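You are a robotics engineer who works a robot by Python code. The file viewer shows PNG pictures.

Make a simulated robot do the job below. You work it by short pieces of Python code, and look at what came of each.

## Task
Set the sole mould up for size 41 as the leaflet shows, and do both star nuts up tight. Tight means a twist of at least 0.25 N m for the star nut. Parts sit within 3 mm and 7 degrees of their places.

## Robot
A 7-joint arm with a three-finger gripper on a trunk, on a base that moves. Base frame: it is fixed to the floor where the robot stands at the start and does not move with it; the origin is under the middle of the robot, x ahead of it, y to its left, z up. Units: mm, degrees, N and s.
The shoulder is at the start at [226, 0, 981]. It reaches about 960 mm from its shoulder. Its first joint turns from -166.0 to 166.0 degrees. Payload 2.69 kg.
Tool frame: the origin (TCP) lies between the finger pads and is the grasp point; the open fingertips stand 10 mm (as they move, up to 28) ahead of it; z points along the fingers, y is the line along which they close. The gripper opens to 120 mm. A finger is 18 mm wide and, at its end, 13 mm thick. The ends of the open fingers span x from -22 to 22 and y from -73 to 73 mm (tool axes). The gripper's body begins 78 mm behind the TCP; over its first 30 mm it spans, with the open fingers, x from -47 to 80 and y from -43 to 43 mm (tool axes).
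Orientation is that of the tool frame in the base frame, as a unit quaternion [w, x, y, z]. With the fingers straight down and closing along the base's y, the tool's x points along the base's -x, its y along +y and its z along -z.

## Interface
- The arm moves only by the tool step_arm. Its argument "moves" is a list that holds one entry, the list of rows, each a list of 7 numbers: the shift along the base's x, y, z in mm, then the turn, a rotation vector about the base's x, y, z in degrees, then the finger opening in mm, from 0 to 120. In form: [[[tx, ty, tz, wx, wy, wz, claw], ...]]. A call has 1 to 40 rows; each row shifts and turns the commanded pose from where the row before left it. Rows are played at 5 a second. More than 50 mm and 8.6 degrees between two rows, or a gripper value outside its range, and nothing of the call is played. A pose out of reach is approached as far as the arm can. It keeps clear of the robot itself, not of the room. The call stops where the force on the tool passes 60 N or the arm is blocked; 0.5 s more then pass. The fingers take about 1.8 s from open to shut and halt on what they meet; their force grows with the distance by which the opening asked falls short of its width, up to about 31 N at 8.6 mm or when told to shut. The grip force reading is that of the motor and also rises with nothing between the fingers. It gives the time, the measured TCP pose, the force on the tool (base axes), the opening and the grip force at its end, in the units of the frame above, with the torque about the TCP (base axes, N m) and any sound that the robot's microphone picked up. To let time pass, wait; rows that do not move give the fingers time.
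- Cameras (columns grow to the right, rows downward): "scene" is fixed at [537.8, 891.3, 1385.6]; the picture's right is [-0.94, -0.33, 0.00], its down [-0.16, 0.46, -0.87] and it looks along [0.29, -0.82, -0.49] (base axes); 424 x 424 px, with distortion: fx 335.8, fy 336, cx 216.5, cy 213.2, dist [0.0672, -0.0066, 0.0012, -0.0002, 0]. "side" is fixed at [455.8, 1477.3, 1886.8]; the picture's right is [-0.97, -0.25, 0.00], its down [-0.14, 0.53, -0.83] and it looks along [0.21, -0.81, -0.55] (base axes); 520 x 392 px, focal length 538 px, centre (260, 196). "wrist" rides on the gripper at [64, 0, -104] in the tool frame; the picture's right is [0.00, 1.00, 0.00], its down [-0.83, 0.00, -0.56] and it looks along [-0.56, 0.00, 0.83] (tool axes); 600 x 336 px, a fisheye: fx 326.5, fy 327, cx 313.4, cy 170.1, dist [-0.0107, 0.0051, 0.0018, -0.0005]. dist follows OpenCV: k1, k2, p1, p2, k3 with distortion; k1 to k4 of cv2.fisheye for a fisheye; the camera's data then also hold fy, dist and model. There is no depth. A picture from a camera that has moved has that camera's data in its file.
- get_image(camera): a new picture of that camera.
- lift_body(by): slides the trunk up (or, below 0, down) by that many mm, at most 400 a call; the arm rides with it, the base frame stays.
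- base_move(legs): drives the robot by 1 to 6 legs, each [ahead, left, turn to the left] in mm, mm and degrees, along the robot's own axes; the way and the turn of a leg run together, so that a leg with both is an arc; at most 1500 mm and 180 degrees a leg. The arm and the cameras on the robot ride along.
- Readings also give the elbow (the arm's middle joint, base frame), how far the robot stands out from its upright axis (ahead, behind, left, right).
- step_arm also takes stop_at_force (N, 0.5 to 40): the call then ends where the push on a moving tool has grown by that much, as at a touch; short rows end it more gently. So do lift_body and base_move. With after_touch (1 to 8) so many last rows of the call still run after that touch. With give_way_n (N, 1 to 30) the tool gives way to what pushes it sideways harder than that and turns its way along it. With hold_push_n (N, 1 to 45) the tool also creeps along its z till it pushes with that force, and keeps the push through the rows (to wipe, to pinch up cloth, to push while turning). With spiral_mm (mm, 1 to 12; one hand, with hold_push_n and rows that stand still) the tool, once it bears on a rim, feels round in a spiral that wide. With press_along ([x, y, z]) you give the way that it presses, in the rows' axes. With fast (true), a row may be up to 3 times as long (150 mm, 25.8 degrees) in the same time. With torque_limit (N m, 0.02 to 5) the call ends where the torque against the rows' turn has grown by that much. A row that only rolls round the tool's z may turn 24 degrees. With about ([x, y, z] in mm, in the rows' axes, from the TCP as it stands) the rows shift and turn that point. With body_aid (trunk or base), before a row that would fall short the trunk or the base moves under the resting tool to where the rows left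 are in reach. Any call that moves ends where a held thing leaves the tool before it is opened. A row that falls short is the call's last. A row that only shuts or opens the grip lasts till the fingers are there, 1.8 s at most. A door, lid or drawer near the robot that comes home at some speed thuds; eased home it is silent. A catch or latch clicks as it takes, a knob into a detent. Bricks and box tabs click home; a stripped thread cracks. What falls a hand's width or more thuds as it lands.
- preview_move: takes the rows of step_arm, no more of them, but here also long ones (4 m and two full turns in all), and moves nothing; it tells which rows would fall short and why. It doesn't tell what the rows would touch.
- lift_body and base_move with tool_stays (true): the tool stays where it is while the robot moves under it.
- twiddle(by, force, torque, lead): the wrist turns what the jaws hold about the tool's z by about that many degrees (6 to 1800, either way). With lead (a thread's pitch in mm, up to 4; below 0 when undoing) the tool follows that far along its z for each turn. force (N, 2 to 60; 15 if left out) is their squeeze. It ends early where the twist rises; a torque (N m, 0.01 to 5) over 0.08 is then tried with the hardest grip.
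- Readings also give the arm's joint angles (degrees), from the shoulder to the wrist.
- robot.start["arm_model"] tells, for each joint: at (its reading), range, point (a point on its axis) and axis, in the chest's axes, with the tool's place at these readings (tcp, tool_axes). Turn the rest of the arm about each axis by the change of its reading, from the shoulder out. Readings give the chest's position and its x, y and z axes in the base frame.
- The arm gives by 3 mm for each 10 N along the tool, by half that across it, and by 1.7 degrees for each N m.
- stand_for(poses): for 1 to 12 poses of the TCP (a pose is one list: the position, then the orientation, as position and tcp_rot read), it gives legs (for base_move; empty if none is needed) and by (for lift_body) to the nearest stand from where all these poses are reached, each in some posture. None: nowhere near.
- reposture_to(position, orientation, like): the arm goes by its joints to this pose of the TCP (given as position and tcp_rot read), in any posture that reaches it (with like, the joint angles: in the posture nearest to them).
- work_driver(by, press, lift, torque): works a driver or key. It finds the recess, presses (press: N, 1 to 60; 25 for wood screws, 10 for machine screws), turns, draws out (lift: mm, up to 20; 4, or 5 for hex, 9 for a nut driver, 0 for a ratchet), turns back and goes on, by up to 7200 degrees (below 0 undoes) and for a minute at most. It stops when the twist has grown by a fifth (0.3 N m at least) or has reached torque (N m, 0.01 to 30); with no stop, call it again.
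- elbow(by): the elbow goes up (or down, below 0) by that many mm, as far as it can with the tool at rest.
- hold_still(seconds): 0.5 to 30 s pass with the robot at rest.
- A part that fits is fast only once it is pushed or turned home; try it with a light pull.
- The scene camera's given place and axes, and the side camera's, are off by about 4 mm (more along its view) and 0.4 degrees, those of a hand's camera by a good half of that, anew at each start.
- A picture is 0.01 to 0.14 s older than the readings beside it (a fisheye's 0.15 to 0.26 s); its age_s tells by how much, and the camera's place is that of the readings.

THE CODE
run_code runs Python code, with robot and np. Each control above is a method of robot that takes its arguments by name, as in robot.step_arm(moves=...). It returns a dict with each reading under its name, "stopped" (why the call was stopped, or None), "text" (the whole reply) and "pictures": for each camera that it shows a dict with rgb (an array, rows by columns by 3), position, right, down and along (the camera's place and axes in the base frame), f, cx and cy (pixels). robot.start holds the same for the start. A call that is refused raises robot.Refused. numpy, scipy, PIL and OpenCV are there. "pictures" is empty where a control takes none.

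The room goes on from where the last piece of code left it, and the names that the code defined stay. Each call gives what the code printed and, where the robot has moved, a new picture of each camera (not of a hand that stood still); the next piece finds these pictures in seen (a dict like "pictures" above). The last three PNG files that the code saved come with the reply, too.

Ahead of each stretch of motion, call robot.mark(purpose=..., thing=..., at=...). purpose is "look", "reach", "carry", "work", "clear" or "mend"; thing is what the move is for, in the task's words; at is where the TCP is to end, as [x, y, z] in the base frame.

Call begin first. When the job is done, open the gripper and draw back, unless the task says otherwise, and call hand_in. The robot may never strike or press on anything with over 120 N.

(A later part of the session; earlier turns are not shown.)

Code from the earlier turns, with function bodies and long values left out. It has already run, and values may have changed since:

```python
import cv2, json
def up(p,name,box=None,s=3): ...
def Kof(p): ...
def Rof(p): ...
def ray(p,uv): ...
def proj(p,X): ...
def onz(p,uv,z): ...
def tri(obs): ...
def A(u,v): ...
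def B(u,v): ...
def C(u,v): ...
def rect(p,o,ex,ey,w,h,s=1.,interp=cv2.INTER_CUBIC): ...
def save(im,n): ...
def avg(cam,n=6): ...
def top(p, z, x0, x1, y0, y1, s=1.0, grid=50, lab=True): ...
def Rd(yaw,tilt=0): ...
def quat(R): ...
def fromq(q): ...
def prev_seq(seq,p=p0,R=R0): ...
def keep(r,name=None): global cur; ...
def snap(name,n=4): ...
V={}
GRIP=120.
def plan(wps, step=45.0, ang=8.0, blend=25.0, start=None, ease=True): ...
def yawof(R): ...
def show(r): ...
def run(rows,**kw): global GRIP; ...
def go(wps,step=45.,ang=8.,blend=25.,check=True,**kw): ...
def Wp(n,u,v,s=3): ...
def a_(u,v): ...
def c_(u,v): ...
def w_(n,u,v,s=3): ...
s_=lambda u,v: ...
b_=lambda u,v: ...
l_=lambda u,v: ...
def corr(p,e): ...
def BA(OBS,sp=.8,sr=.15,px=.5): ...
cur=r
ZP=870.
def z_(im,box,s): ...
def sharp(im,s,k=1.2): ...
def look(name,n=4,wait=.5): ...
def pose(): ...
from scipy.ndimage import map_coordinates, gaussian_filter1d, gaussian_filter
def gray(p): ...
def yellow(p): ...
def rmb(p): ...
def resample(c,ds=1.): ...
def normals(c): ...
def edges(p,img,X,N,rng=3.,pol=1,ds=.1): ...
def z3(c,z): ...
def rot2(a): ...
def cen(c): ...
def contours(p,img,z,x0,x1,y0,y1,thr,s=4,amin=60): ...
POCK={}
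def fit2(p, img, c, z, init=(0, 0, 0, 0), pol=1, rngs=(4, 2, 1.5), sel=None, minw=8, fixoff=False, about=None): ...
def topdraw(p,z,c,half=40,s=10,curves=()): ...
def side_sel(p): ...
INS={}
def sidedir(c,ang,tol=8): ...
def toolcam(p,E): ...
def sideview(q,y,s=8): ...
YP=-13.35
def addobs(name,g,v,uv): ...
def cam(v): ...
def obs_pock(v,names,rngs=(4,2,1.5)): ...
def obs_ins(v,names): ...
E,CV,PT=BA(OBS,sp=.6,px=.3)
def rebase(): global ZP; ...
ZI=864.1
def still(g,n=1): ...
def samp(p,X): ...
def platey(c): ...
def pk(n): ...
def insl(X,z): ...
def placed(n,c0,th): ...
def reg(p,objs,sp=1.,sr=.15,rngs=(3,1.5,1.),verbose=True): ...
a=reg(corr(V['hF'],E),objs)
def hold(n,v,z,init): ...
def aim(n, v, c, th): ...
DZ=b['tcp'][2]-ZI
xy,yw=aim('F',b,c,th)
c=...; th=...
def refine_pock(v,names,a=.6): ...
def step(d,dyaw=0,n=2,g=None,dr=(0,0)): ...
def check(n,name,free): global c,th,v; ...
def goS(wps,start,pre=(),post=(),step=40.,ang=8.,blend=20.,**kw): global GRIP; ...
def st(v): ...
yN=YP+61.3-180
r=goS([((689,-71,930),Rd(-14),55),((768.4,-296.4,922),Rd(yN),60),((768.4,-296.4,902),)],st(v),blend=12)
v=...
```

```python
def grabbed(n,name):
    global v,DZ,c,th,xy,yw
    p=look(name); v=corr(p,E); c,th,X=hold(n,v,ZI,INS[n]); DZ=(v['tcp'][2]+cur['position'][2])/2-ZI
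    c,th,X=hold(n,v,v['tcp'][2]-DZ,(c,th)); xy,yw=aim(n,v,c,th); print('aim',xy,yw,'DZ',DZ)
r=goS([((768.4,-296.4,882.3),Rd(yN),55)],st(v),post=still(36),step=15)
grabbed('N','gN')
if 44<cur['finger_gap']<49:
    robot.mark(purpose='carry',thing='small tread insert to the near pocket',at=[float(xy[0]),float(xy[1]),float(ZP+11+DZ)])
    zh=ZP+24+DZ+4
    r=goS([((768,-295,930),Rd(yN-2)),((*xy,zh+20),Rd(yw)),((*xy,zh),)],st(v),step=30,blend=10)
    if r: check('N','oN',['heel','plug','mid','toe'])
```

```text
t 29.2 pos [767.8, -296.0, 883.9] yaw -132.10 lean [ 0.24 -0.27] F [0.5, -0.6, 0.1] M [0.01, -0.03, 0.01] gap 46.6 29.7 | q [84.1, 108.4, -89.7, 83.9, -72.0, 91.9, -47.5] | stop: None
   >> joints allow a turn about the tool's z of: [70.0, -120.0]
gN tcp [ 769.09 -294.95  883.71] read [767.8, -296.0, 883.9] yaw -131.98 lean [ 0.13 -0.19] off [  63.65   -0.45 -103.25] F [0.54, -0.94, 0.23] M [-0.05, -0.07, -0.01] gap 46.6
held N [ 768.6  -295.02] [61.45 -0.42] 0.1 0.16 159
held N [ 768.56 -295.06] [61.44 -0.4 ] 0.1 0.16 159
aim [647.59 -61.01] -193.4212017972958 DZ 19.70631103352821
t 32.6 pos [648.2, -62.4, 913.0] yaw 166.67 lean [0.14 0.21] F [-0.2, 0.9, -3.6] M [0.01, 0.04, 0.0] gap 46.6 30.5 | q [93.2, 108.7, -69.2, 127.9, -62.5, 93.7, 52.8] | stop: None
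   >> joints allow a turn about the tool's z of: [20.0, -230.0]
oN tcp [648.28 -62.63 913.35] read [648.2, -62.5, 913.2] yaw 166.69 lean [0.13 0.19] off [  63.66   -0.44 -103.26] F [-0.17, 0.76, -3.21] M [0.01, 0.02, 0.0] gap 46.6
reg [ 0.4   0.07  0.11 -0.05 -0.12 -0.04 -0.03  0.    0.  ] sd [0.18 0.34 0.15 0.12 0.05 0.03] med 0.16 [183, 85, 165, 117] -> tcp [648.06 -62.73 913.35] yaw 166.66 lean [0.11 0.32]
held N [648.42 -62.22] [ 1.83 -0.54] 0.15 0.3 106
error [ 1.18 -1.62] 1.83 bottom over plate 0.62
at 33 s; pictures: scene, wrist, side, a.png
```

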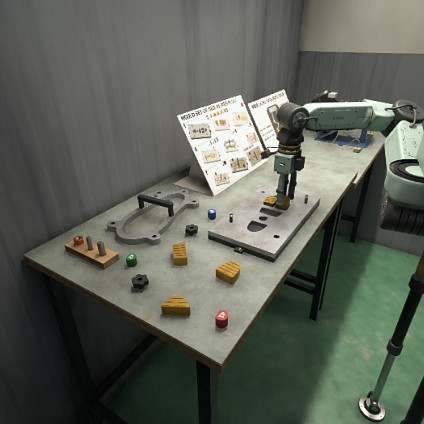

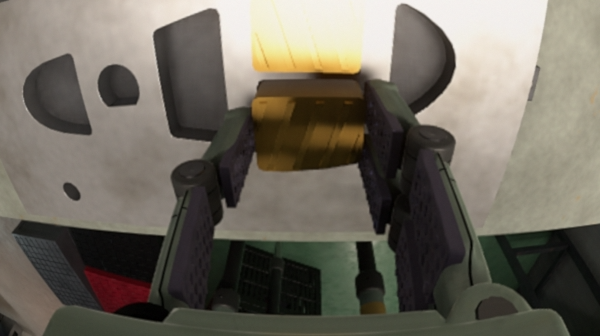

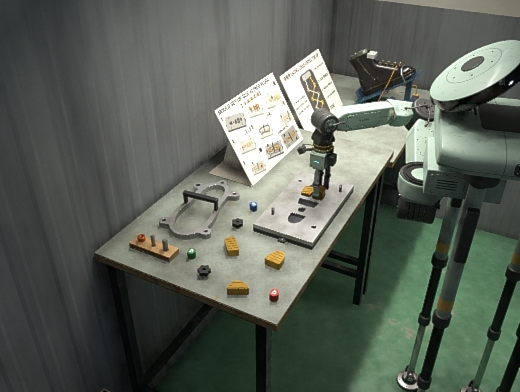

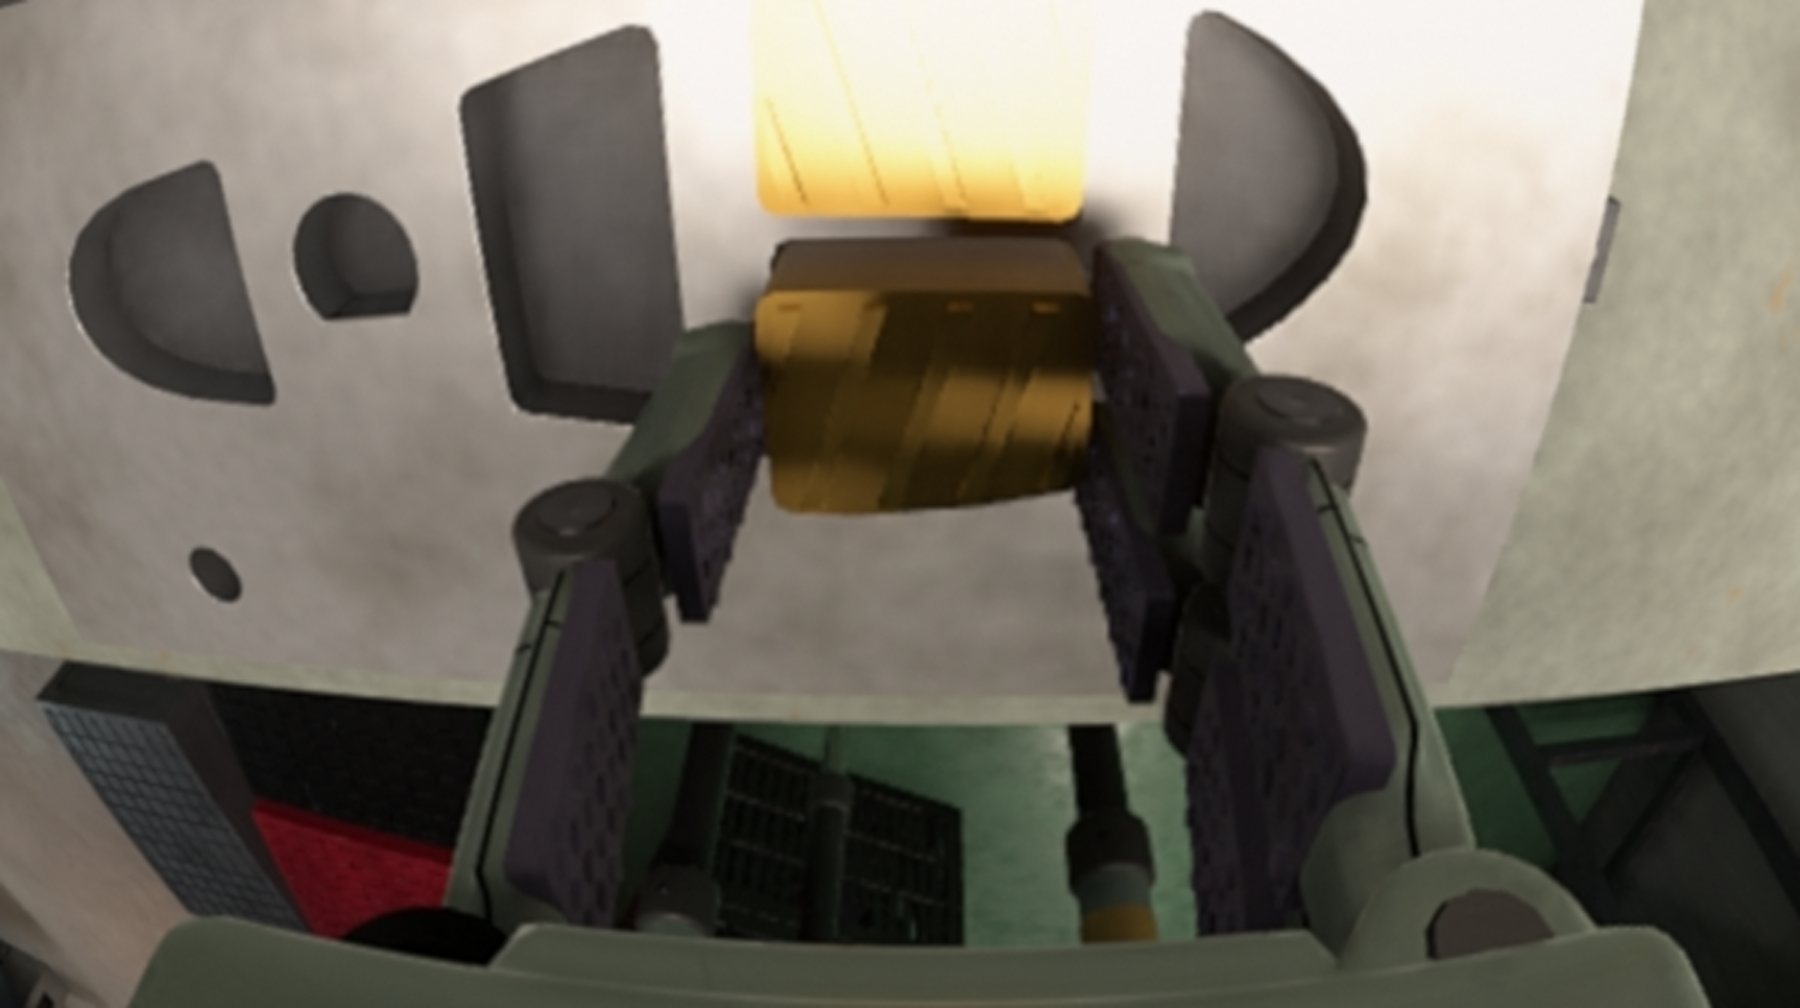

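```python
def tocam(v,X): return (X-v['position'])@Rof(v)
def toworld(v,C): return C@Rof(v).T+v['position']
def memo(n,v,z,init,H=24):
    global HT,HB
    c,th,X=hold(n,v,z,init); HT=tocam(v,z3(X,z)); HB=tocam(v,z3(X,z-H))
def herr(n,v):
    B=toworld(v,HB); c0=POCK[n]; a=c0-c0.mean(0); b=B[:,:2]-B[:,:2].mean(0)
    th=np.degrees(np.arctan2((a[:,0]*b[:,1]-a[:,1]*b[:,0]).sum(),(a*b).sum())); e=B[:,:2].mean(0)-c0.mean(0); h=B[:,2].mean()-ZP
    print('ERR',e,'turn %.2f'%th,'bottom over plate %.2f'%h); return e,th,h
def overlay(v,curves,name='a.png',box=(150,0,480,220),s=5,gam=1.):
    im=v['rgb'][box[1]:box[3],box[0]:box[2]]; im=(255*(im/255.)**gam).astype(np.uint8); im=cv2.resize(im,None,fx=s,fy=s,interpolation=cv2.INTER_CUBIC)
    for k,X in enumerate(curves):
        for q in (proj(v,X)-box[:2]+.5)*s-.5: cv2.circle(im,(int(round(q[0])),int(round(q[1]))),1,[(255,0,0),(0,255,0),(0,120,255),(255,255,0)][k%4],-1)
    if name: save(im,name)
    return im
g=corr(V['gN'],E); memo('N',g,g['tcp'][2]-DZ,INS['N']); CV['oN']=v
e,th,h=herr('N',v); overlay(v,[toworld(v,HT),toworld(v,HB),z3(POCK['N'],ZP)],gam=.7);
```

```text
held N [ 768.56 -295.06] [61.45 -0.4 ] 0.1 0.17 159
ERR [ 0.64 -1.34] turn 0.09 bottom over plate 0.64
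at 33 s; pictures: a.png
```

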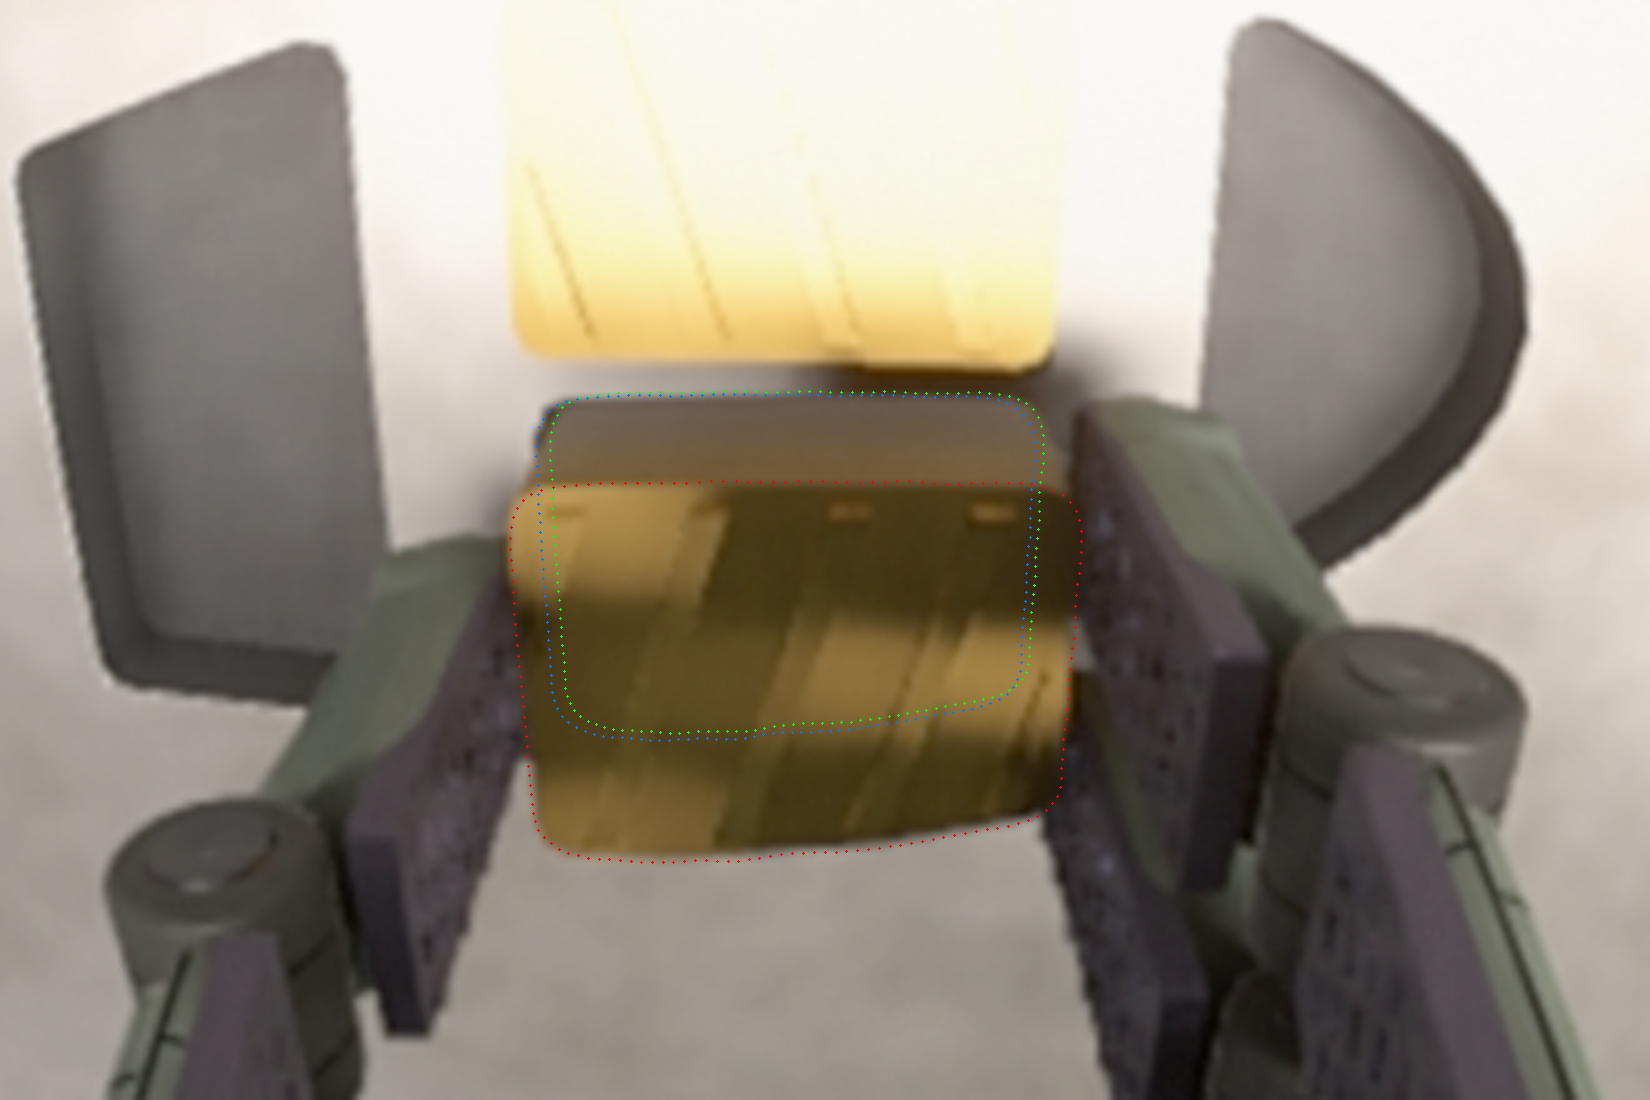

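```python
CUM=np.zeros(3); TRK=[]
def run(rows,**kw):
    global GRIP,CUM,TRK
    r=keep(robot.step_arm(moves=[rows],**kw)); GRIP=rows[-1][6]; show(r); CUM=CUM+np.array(rows)[:,:3].sum(0)
    if r['stopped'] or 'hold_push_n' in kw or 'give_way_n' in kw: TRK=[]
    TRK.append(np.array(r['position'])-CUM); print('   trk',TRK[-1]-np.mean(TRK,0),len(TRK))
    return r
def check(n,name,free,extra=()):
    global v,e,th,h
    p=look(name); v=reg(corr(p,E),[pk(k) for k in free]+list(extra)); CV[name]=v; e,th,h=herr(n,v); overlay(v,[toworld(v,HT),toworld(v,HB),z3(POCK[n],ZP)],box=(0,0,600,260),s=3,gam=.7)
r=run(step([-.64,1.34,0],-.1,1)+step([0,0,-3],0,2)+step([0,0,-13],0,4),stop_at_force=7); check('N','iN',['heel','plug','mid','toe'])
```

```text
t 34.8 pos [647.9, -62.2, 900.7] yaw 166.56 lean [0.24 0.09] F [3.8, 0.9, -1.8] M [-0.02, -0.09, 0.05] gap 46.6 31.2 | q [93.4, 108.0, -70.7, 129.5, -64.1, 92.4, 53.5] | stop: None
   >> joints allow a turn about the tool's z of: [20.0, -230.0]
   trk [0. 0. 0.] 1
iN tcp [646.41 -62.32 900.47] read [647.7, -62.0, 900.7] yaw 166.65 lean [ 0.52 -0.13] off [  63.56   -0.38 -103.24] F [4.76, 0.58, -0.85] M [-0.05, -0.16, 0.11] gap 46.6
reg [-0.52 -0.51  1.03 -0.05 -0.2   0.04 -0.02  0.    0.  ] sd [0.16 0.31 0.14 0.12 0.05 0.03] med 0.17 [183, 85, 166, 114] -> tcp [646.41 -61.34 899.38] yaw 166.50 lean [0.5  0.03]
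ERR [-0.82 -0.19] turn -0.07 bottom over plate -13.35
at 35 s; pictures: scene, wrist, side, a.png
```

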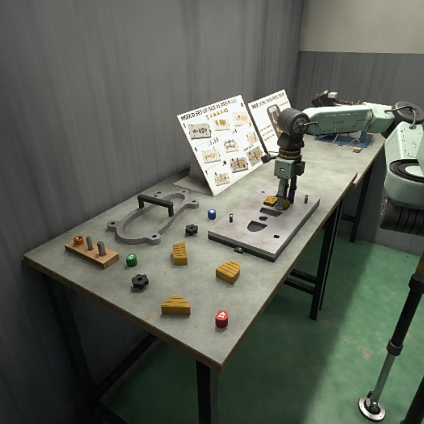

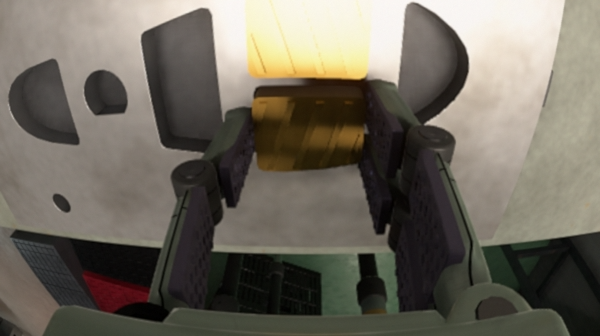

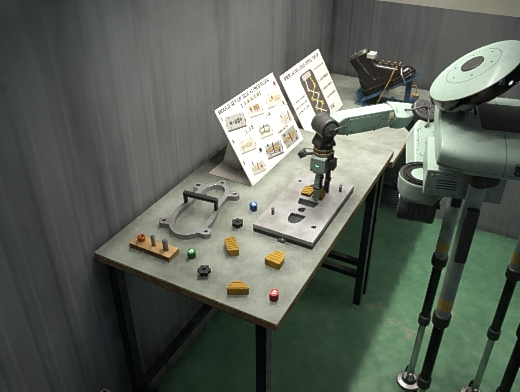

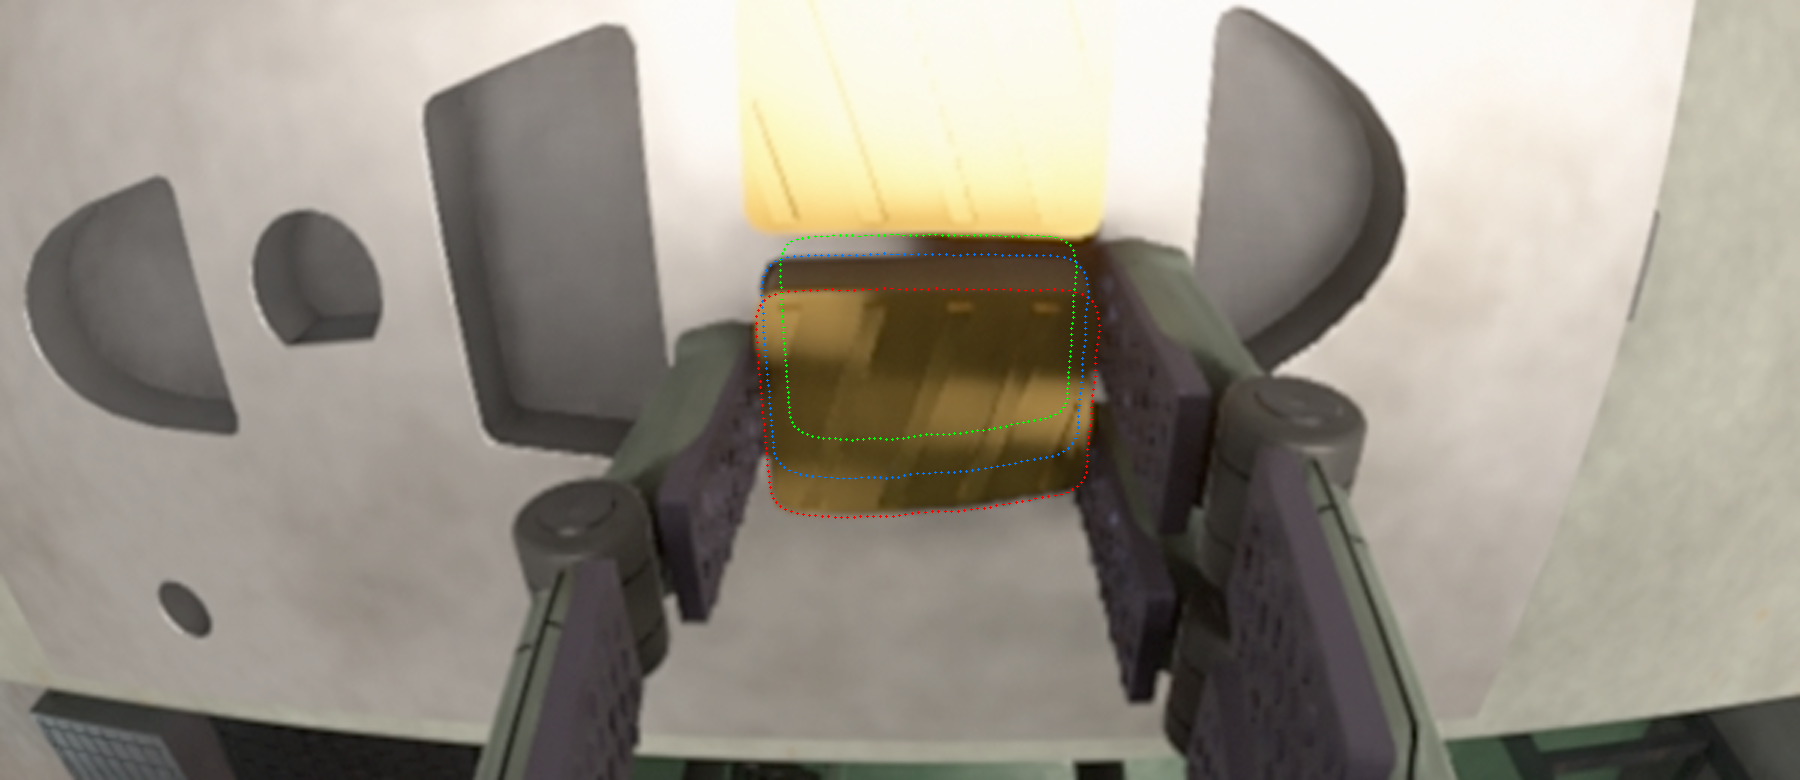

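```python
def findins(n,v,c0,ths=range(0,360,15),z=None):
    z=z or ZI; best=[]; img=rmb(v)
    for t in ths:
        x,X,md,rms,m=fit2(v,img,POCK[n],z,list(np.array(c0)-cen(POCK[n]))+[t,-.5],pol=-1,rngs=(7,4,2),minw=4,fixoff=True)
        d,w=edges(v,img,z3(X,z),z3(normals(X),0),2,-1); best.append((np.sum((w>4)&(np.abs(d)<.6))/len(X),cen(X),x[2],X))
    best.sort(key=lambda b:-b[0]); print(n,[(round(b[0],2),b[1],round(b[2],1)) for b in best[:4]]); return best[0][1:]
ims=[]
for n,vn,c0 in [('mid','b1',(858,252)),('heel','b1',(718,278)),('toe','scene',(793,420))]:
    c,t,X=findins(n,CV[vn],c0); INS[n]=(c,t); ims.append(topdraw(CV[vn],ZI,c,45,6,[X]))
save(np.hstack(ims),'a.png')
save(np.hstack([topdraw(CV[k],ZI,PT['red'],25,10) for k in ['start','b1','scene']]),'b.png'); print(PT['red'])
```

```text
mid [(np.float64(0.9), array([861.66, 256.48]), np.float64(312.1)), (np.float64(0.9), array([861.66, 256.48]), np.float64(312.1)), (np.float64(0.72), array([861.32, 256.45]), np.float64(313.5)), (np.float64(0.54), array([862.44, 257.18]), np.float64(132.3))]
heel [(np.float64(0.95), array([717. , 283.8]), np.float64(175.0)), (np.float64(0.94), array([717.  , 283.85]), np.float64(174.9)), (np.float64(0.94), array([717.01, 283.85]), np.float64(174.9)), (np.float64(0.94), array([716.99, 283.84]), np.float64(174.9))]
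toe [(np.float64(0.76), array([791.98, 427.2 ]), np.float64(28.5)), (np.float64(0.76), array([792.01, 427.2 ]), np.float64(28.5)), (np.float64(0.76), array([791.99, 427.2 ]), np.float64(28.5)), (np.float64(0.76), array([791.99, 427.21]), np.float64(28.5))]
[687.99 430.   864.47]
at 35 s; pictures: a.png, b.png
```

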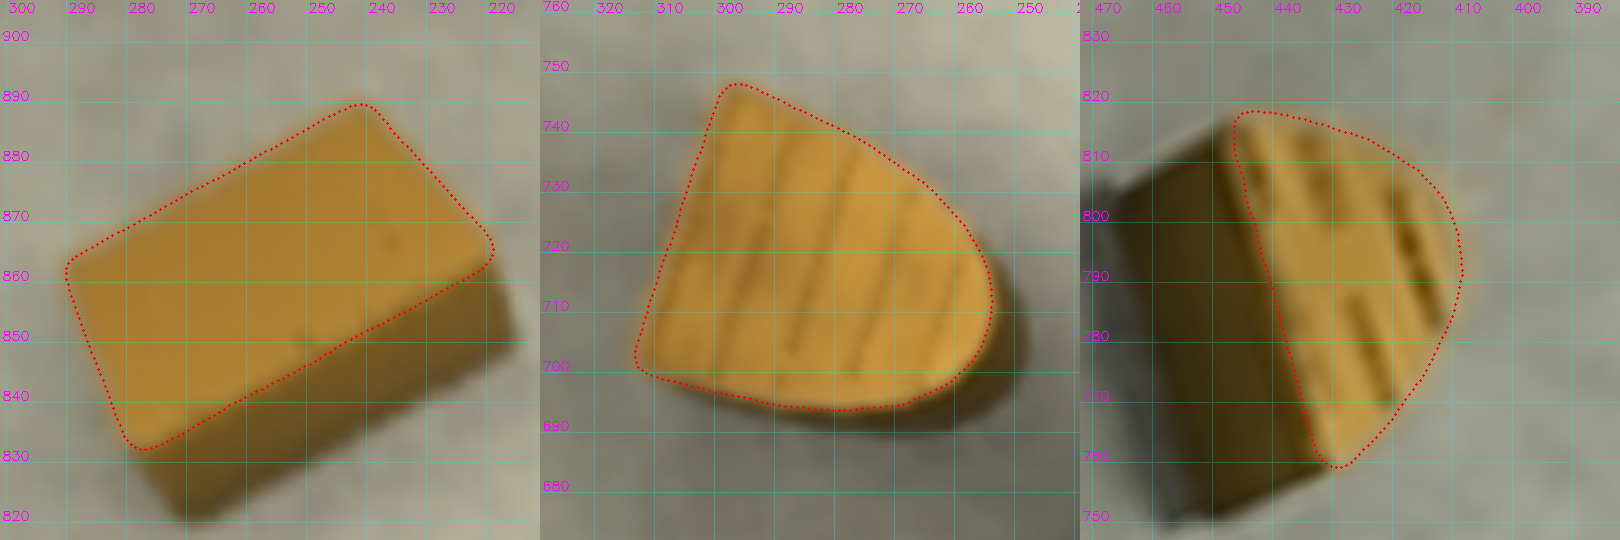

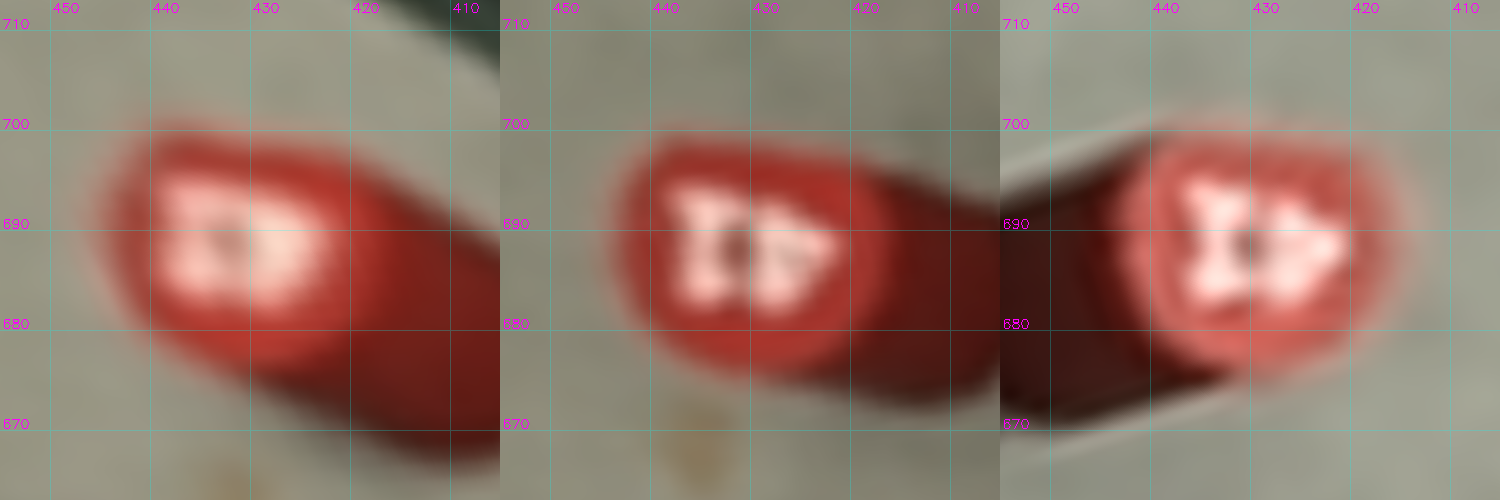

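```python
def frontview(q,x,y0=-50,y1=50,z0=-30,z1=50,s=8,gam=.6):
    q=dict(q); q['rgb']=(255*(q['rgb']/255.)**gam).astype(np.uint8)
    im=rect(q,[x,y0,z0],[0,1,0],[0,0,1],y1-y0,z1-z0,s).copy(); ov=im.copy()
    for k in range(0,y1-y0,5): cv2.line(ov,(k*s,0),(k*s,im.shape[0]),(0,255,255),1)
    for k in range(0,z1-z0,5): cv2.line(ov,(0,k*s),(im.shape[1],k*s),(0,255,255),1)
    im=cv2.addWeighted(im,.75,ov,.25,0)
    for k in range(0,y1-y0,10): cv2.putText(im,str(k+y0),(k*s+2,12),0,.45,(255,0,255),1)
    for k in range(10,z1-z0,10): cv2.putText(im,str(k+z0),(2,k*s-2),0,.45,(255,0,255),1)
    return im
q=toolcam(V['oN'],E); print(q['position'])
save(np.hstack([frontview(q,8,-55,-10,-30,40,14),frontview(q,21,10,55,-30,40,14)]),'a.png')
u=np.array([np.cos(np.radians(YP+90)),np.sin(np.radians(YP+90))]); w=np.array([np.cos(np.radians(YP)),np.sin(np.radians(YP))])
for n in POCK: print(n,np.percentile(POCK[n]@u,[3,97]),np.percentile(POCK[n]@w,[2,98]),cen(POCK[n])@u,cen(POCK[n])@w, 'apex',(POCK[n]@w)[np.argsort(POCK[n]@u)[:9]].mean(),(POCK[n]@w)[np.argsort(POCK[n]@u)[-9:]].mean())
```

```text
[  64.86    1.11 -104.47]
heel [219.77 275.41] [635.2  686.75] 244.16985403906574 661.3557961708385 apex 659.7877606191687 662.555252197217
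plug [178.62 206.1 ] [652.1  676.09] 192.35578918306328 663.3462531037138 apex 662.0163406140532 662.2413868004473
mid [129.52 165.15] [627.47 696.99] 146.8087184866793 661.6997825781378 apex 682.2766229147821 664.7843162030714
F [ 65.94 114.15] [668.64 705.63] 89.7428209440106 686.7322910963895 apex 691.5466165464298 683.531070694355
N [ 65.79 114.26] [624.18 662.13] 90.48121938224813 643.7458375367823 apex 643.5599676288624 635.2785247482575
toe [17.28 50.42] [638.62 699.95] 36.63589382752505 669.9483753761843 apex 671.976765615156 684.2132266311556
at 35 s; pictures: a.png
```

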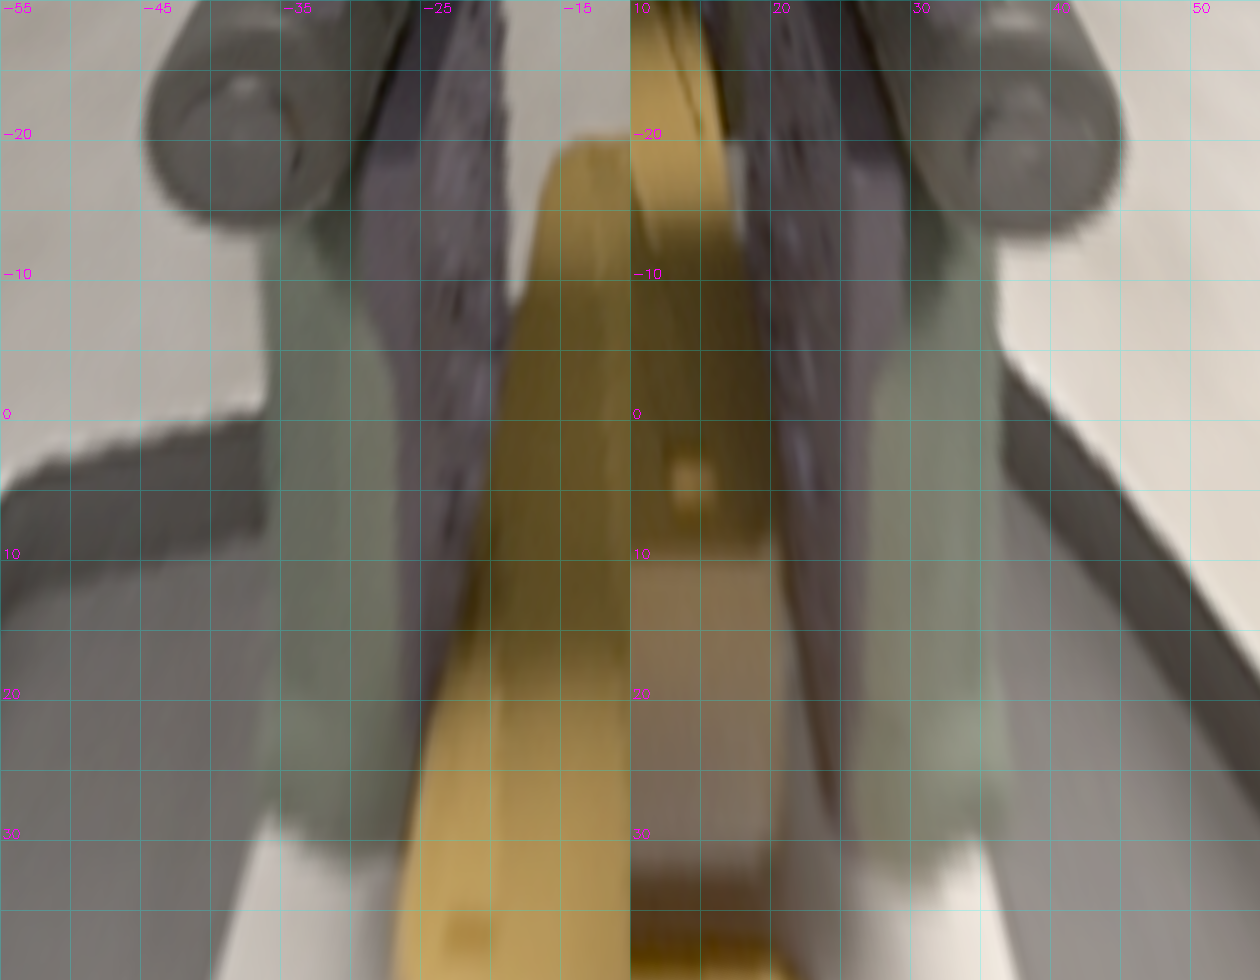

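```python
def est():
    # best guess of the commanded pose
    p,R=pose(); return (np.mean(TRK,0)+CUM)*.7+.3*p if len(TRK)<3 else np.mean(TRK,0)+CUM, R
def hoverfit(n,name):
    global v,c,th
    p=look(name); v=corr(p,E); c,th,X=hold(n,v,ZI,INS[n]); th=(th+180)%360-180; INS[n]=(c,th); overlay(v,[z3(X,ZI)],box=(0,0,600,336),s=3)
robot.mark(purpose='clear',thing='small tread insert in the near pocket',at=[647,-61,900])
run(still(55))
robot.mark(purpose='reach',thing='middle tread insert',at=[862,257,882])
r=goS([((646.5,-61.5,945),Rd(-191),55),((862,256.7,945),Rd(-66),48),((862,256.7,905),Rd(-61.25))],(est()[0],Rd(-193.4)),blend=25)
if r: hoverfit('mid','hM')
```

```text
t 36.4 pos [647.8, -62.1, 900.8] yaw 166.56 lean [ 0.44 -0.17] F [0.0, -0.6, 0.5] M [0.0, -0.04, 0.02] gap 54.2 0.1 | q [93.4, 108.0, -70.6, 129.7, -64.3, 92.3, 53.5] | stop: None
   >> mean force: [0.03, 0.46, -0.72]
   >> joints allow a turn about the tool's z of: [20.0, -230.0]
   trk [-0.05  0.05  0.05] 2
t 40.5 pos [862.3, 256.6, 902.2] yaw -61.49 lean [ 0.04 -0.16] F [0.7, 0.4, 0.2] M [-0.01, 0.03, -0.03] gap 48.2 0.0 | q [24.4, 102.3, -80.0, 84.8, -78.5, 101.0, -55.5] | stop: None
   >> joints allow a turn about the tool's z of: [230.0, -110.0]
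   trk [-0.07 -0.13 -1.92] 3
hM tcp [861.7  256.93 902.58] read [862.2, 256.5, 902.4] yaw -61.72 lean [ 0.01 -0.14] off [  63.61   -0.4  -103.26] F [0.01, -0.22, 0.11] M [0.0, -0.01, 0.01] gap 48.2
held mid [862.01 257.13] [312.53  -0.55] 0.11 0.24 185
at 41 s; pictures: scene, wrist, side, a.png
```

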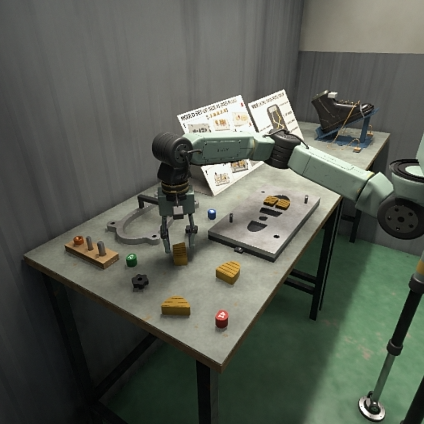

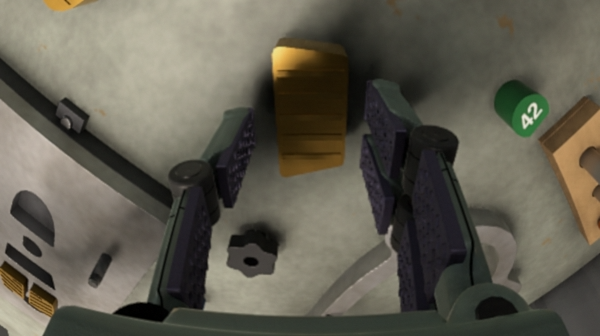

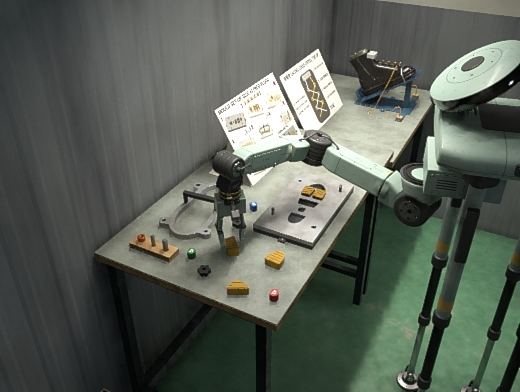

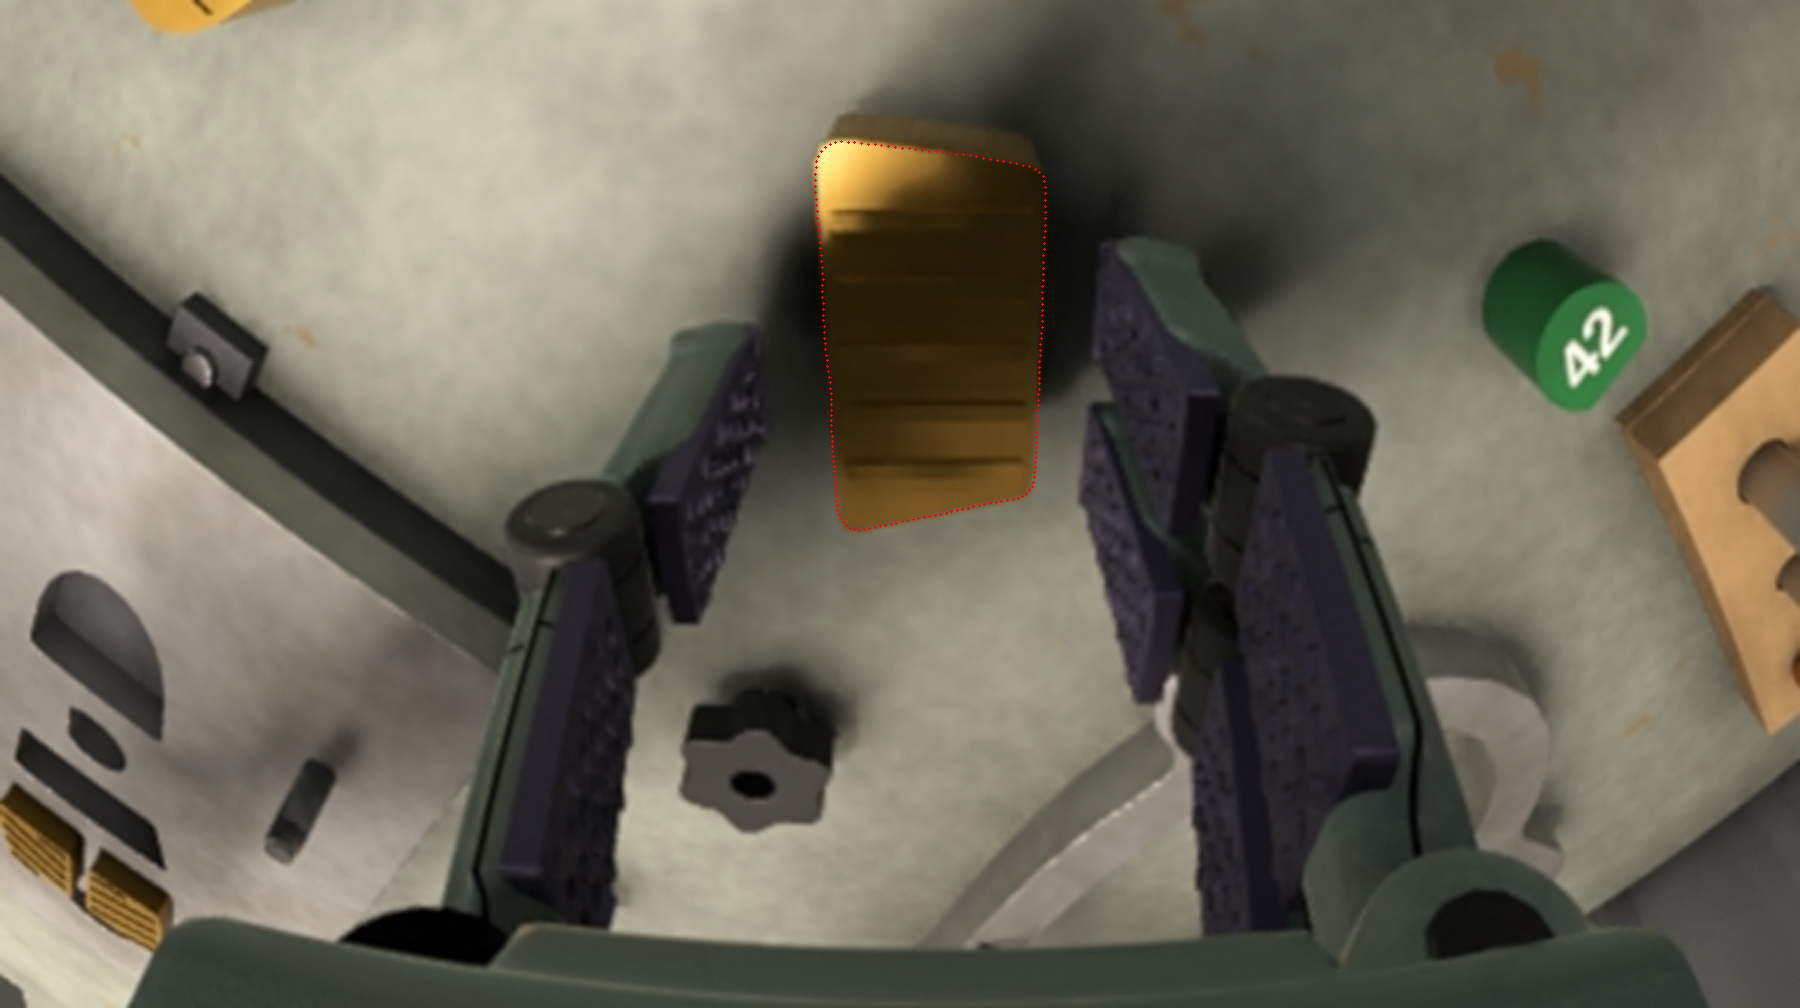

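```python
TRK=TRK[-1:]
def grabbed(n,name):
    global v,DZ,c,th,xy,yw
    p=look(name); v=corr(p,E); DZ=(v['tcp'][2]+cur['position'][2])/2-ZI
    c,th,X=hold(n,v,v['tcp'][2]-DZ,INS[n]); memo(n,v,v['tcp'][2]-DZ,(c,th)); xy,yw=aim(n,v,c,th); print('aim',xy,yw,'DZ',DZ)
    overlay(v,[toworld(v,HT),toworld(v,HB)],'b.png',gam=.7)
y=YP+INS['mid'][1]; g=INS['mid'][0]+rot2(y)@[0,.5]
r=goS([((*g,882.3),Rd(y),43)],st(v),post=still(24),step=15)
grabbed('mid','gM')
```

```text
t 42.6 pos [861.6, 257.2, 883.5] yaw -60.67 lean [-0.24  0.27] F [-0.2, -0.1, -0.3] M [-0.05, -0.01, -0.04] gap 34.2 26.7 | q [24.9, 100.6, -81.0, 86.0, -79.6, 99.3, -56.3] | stop: None
   >> joints allow a turn about the tool's z of: [230.0, -110.0]
   trk [-0.72  0.08  0.79] 2
gM tcp [862.06 257.07 882.39] read [861.6, 257.2, 883.5] yaw -60.70 lean [-0.27  0.3 ] off [  63.58   -0.38 -103.18] F [-0.26, -0.35, 0.03] M [0.02, 0.02, 0.0] gap 34.2
held mid [861.34 257.33] [-47.18  -0.56] 0.19 0.24 184
held mid [861.34 257.32] [-47.17  -0.57] 0.19 0.24 184
aim [678.39  -9.59] -13.516260687825117 DZ 18.844232862985564
at 43 s; pictures: scene, wrist, side, b.png
```

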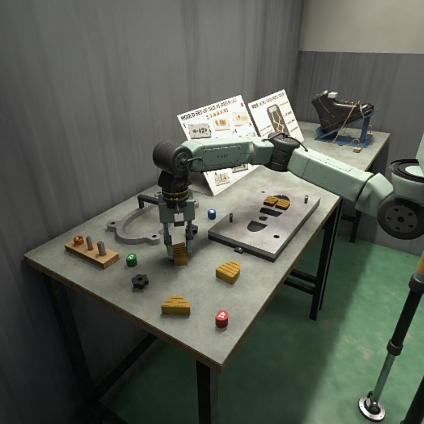

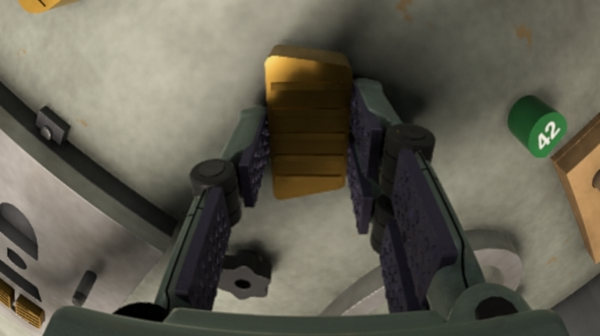

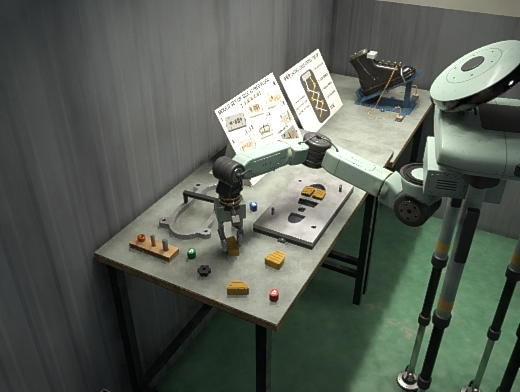

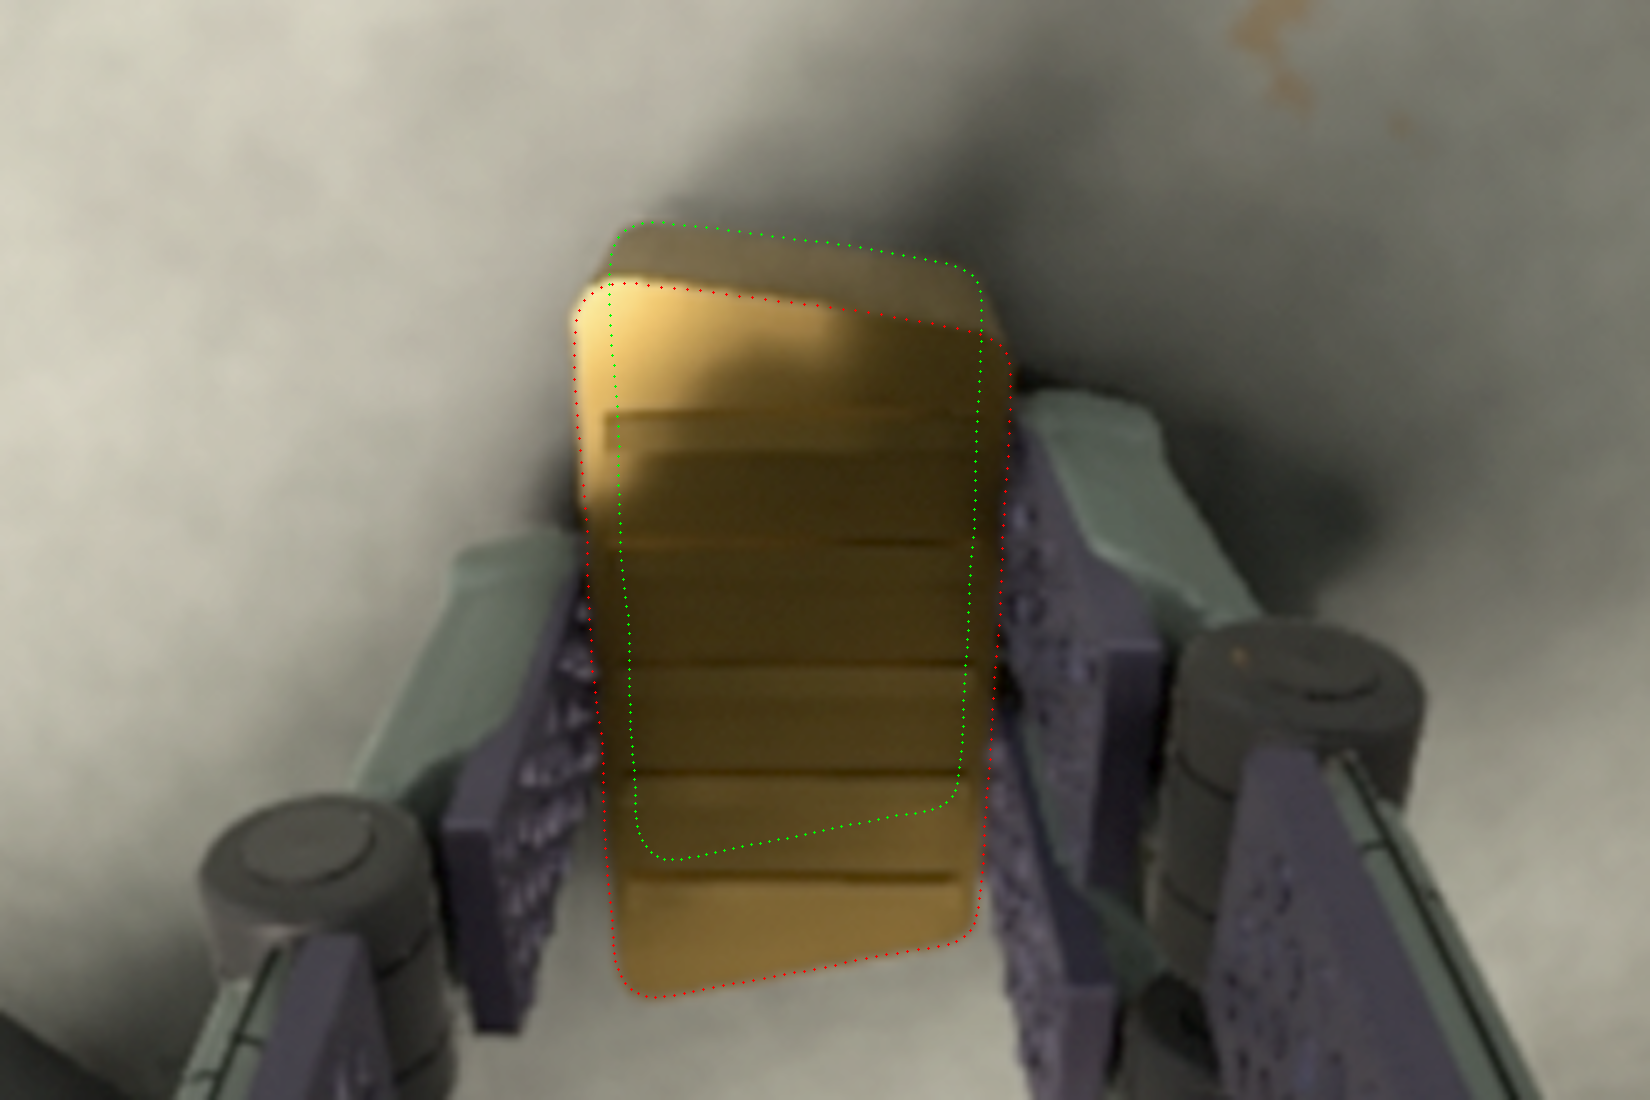

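```python
def carry(n,thing,zt=950,hgap=5,yaw0=None,yaw1=None,H=24):
    robot.mark(purpose='carry',thing=thing,at=[float(xy[0]),float(xy[1]),float(ZP+H-13+DZ)])
    p,R=est(); y0=yawof(R) if yaw0 is None else yaw0; y1=yw if yaw1 is None else yaw1; m=(p[:2]+xy)/2
    return goS([((p[0],p[1],zt),Rd(y0+.03*(y1-y0))),((*m,zt),Rd((y0+y1)/2)),((*xy,zt),Rd(y1)),((*xy,ZP+H+DZ+hgap),)],(p,R),step=32,blend=20)
r=carry('mid','middle tread insert to its pocket')
if r: check('mid','oM',['heel','plug','toe'])
```

```text
t 46.6 pos [676.5, -8.9, 918.4] yaw -13.55 lean [0.01 0.11] F [0.6, 1.1, -4.8] M [0.02, 0.0, 0.0] gap 34.2 30.9 | q [80.2, 104.2, -67.4, 125.9, -65.0, 98.9, -115.6] | stop: None
   >> joints allow a turn about the tool's z of: [50.0, -60.0]
   trk [-1.31  0.45  0.96] 3
oM tcp [676.42  -9.95 919.  ] read [676.8, -9.1, 917.9] yaw -13.60 lean [0.06 0.04] off [  63.59   -0.44 -103.25] F [-0.08, -0.23, -4.35] M [-0.01, 0.02, 0.01] gap 34.2
reg [ 1.03 -0.14  1.66 -0.02 -0.04 -0.1  -0.03  0.    0.  ] sd [0.31 0.38 0.11 0.12 0.08 0.04] med 0.13 [183, 38, 156] -> tcp [677.46  -9.23 917.58] yaw -13.54 lean [ 0.06 -0.05]
ERR [-0.6   0.24] turn -0.01 bottom over plate 5.78
at 47 s; pictures: scene, wrist, side, a.png
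```

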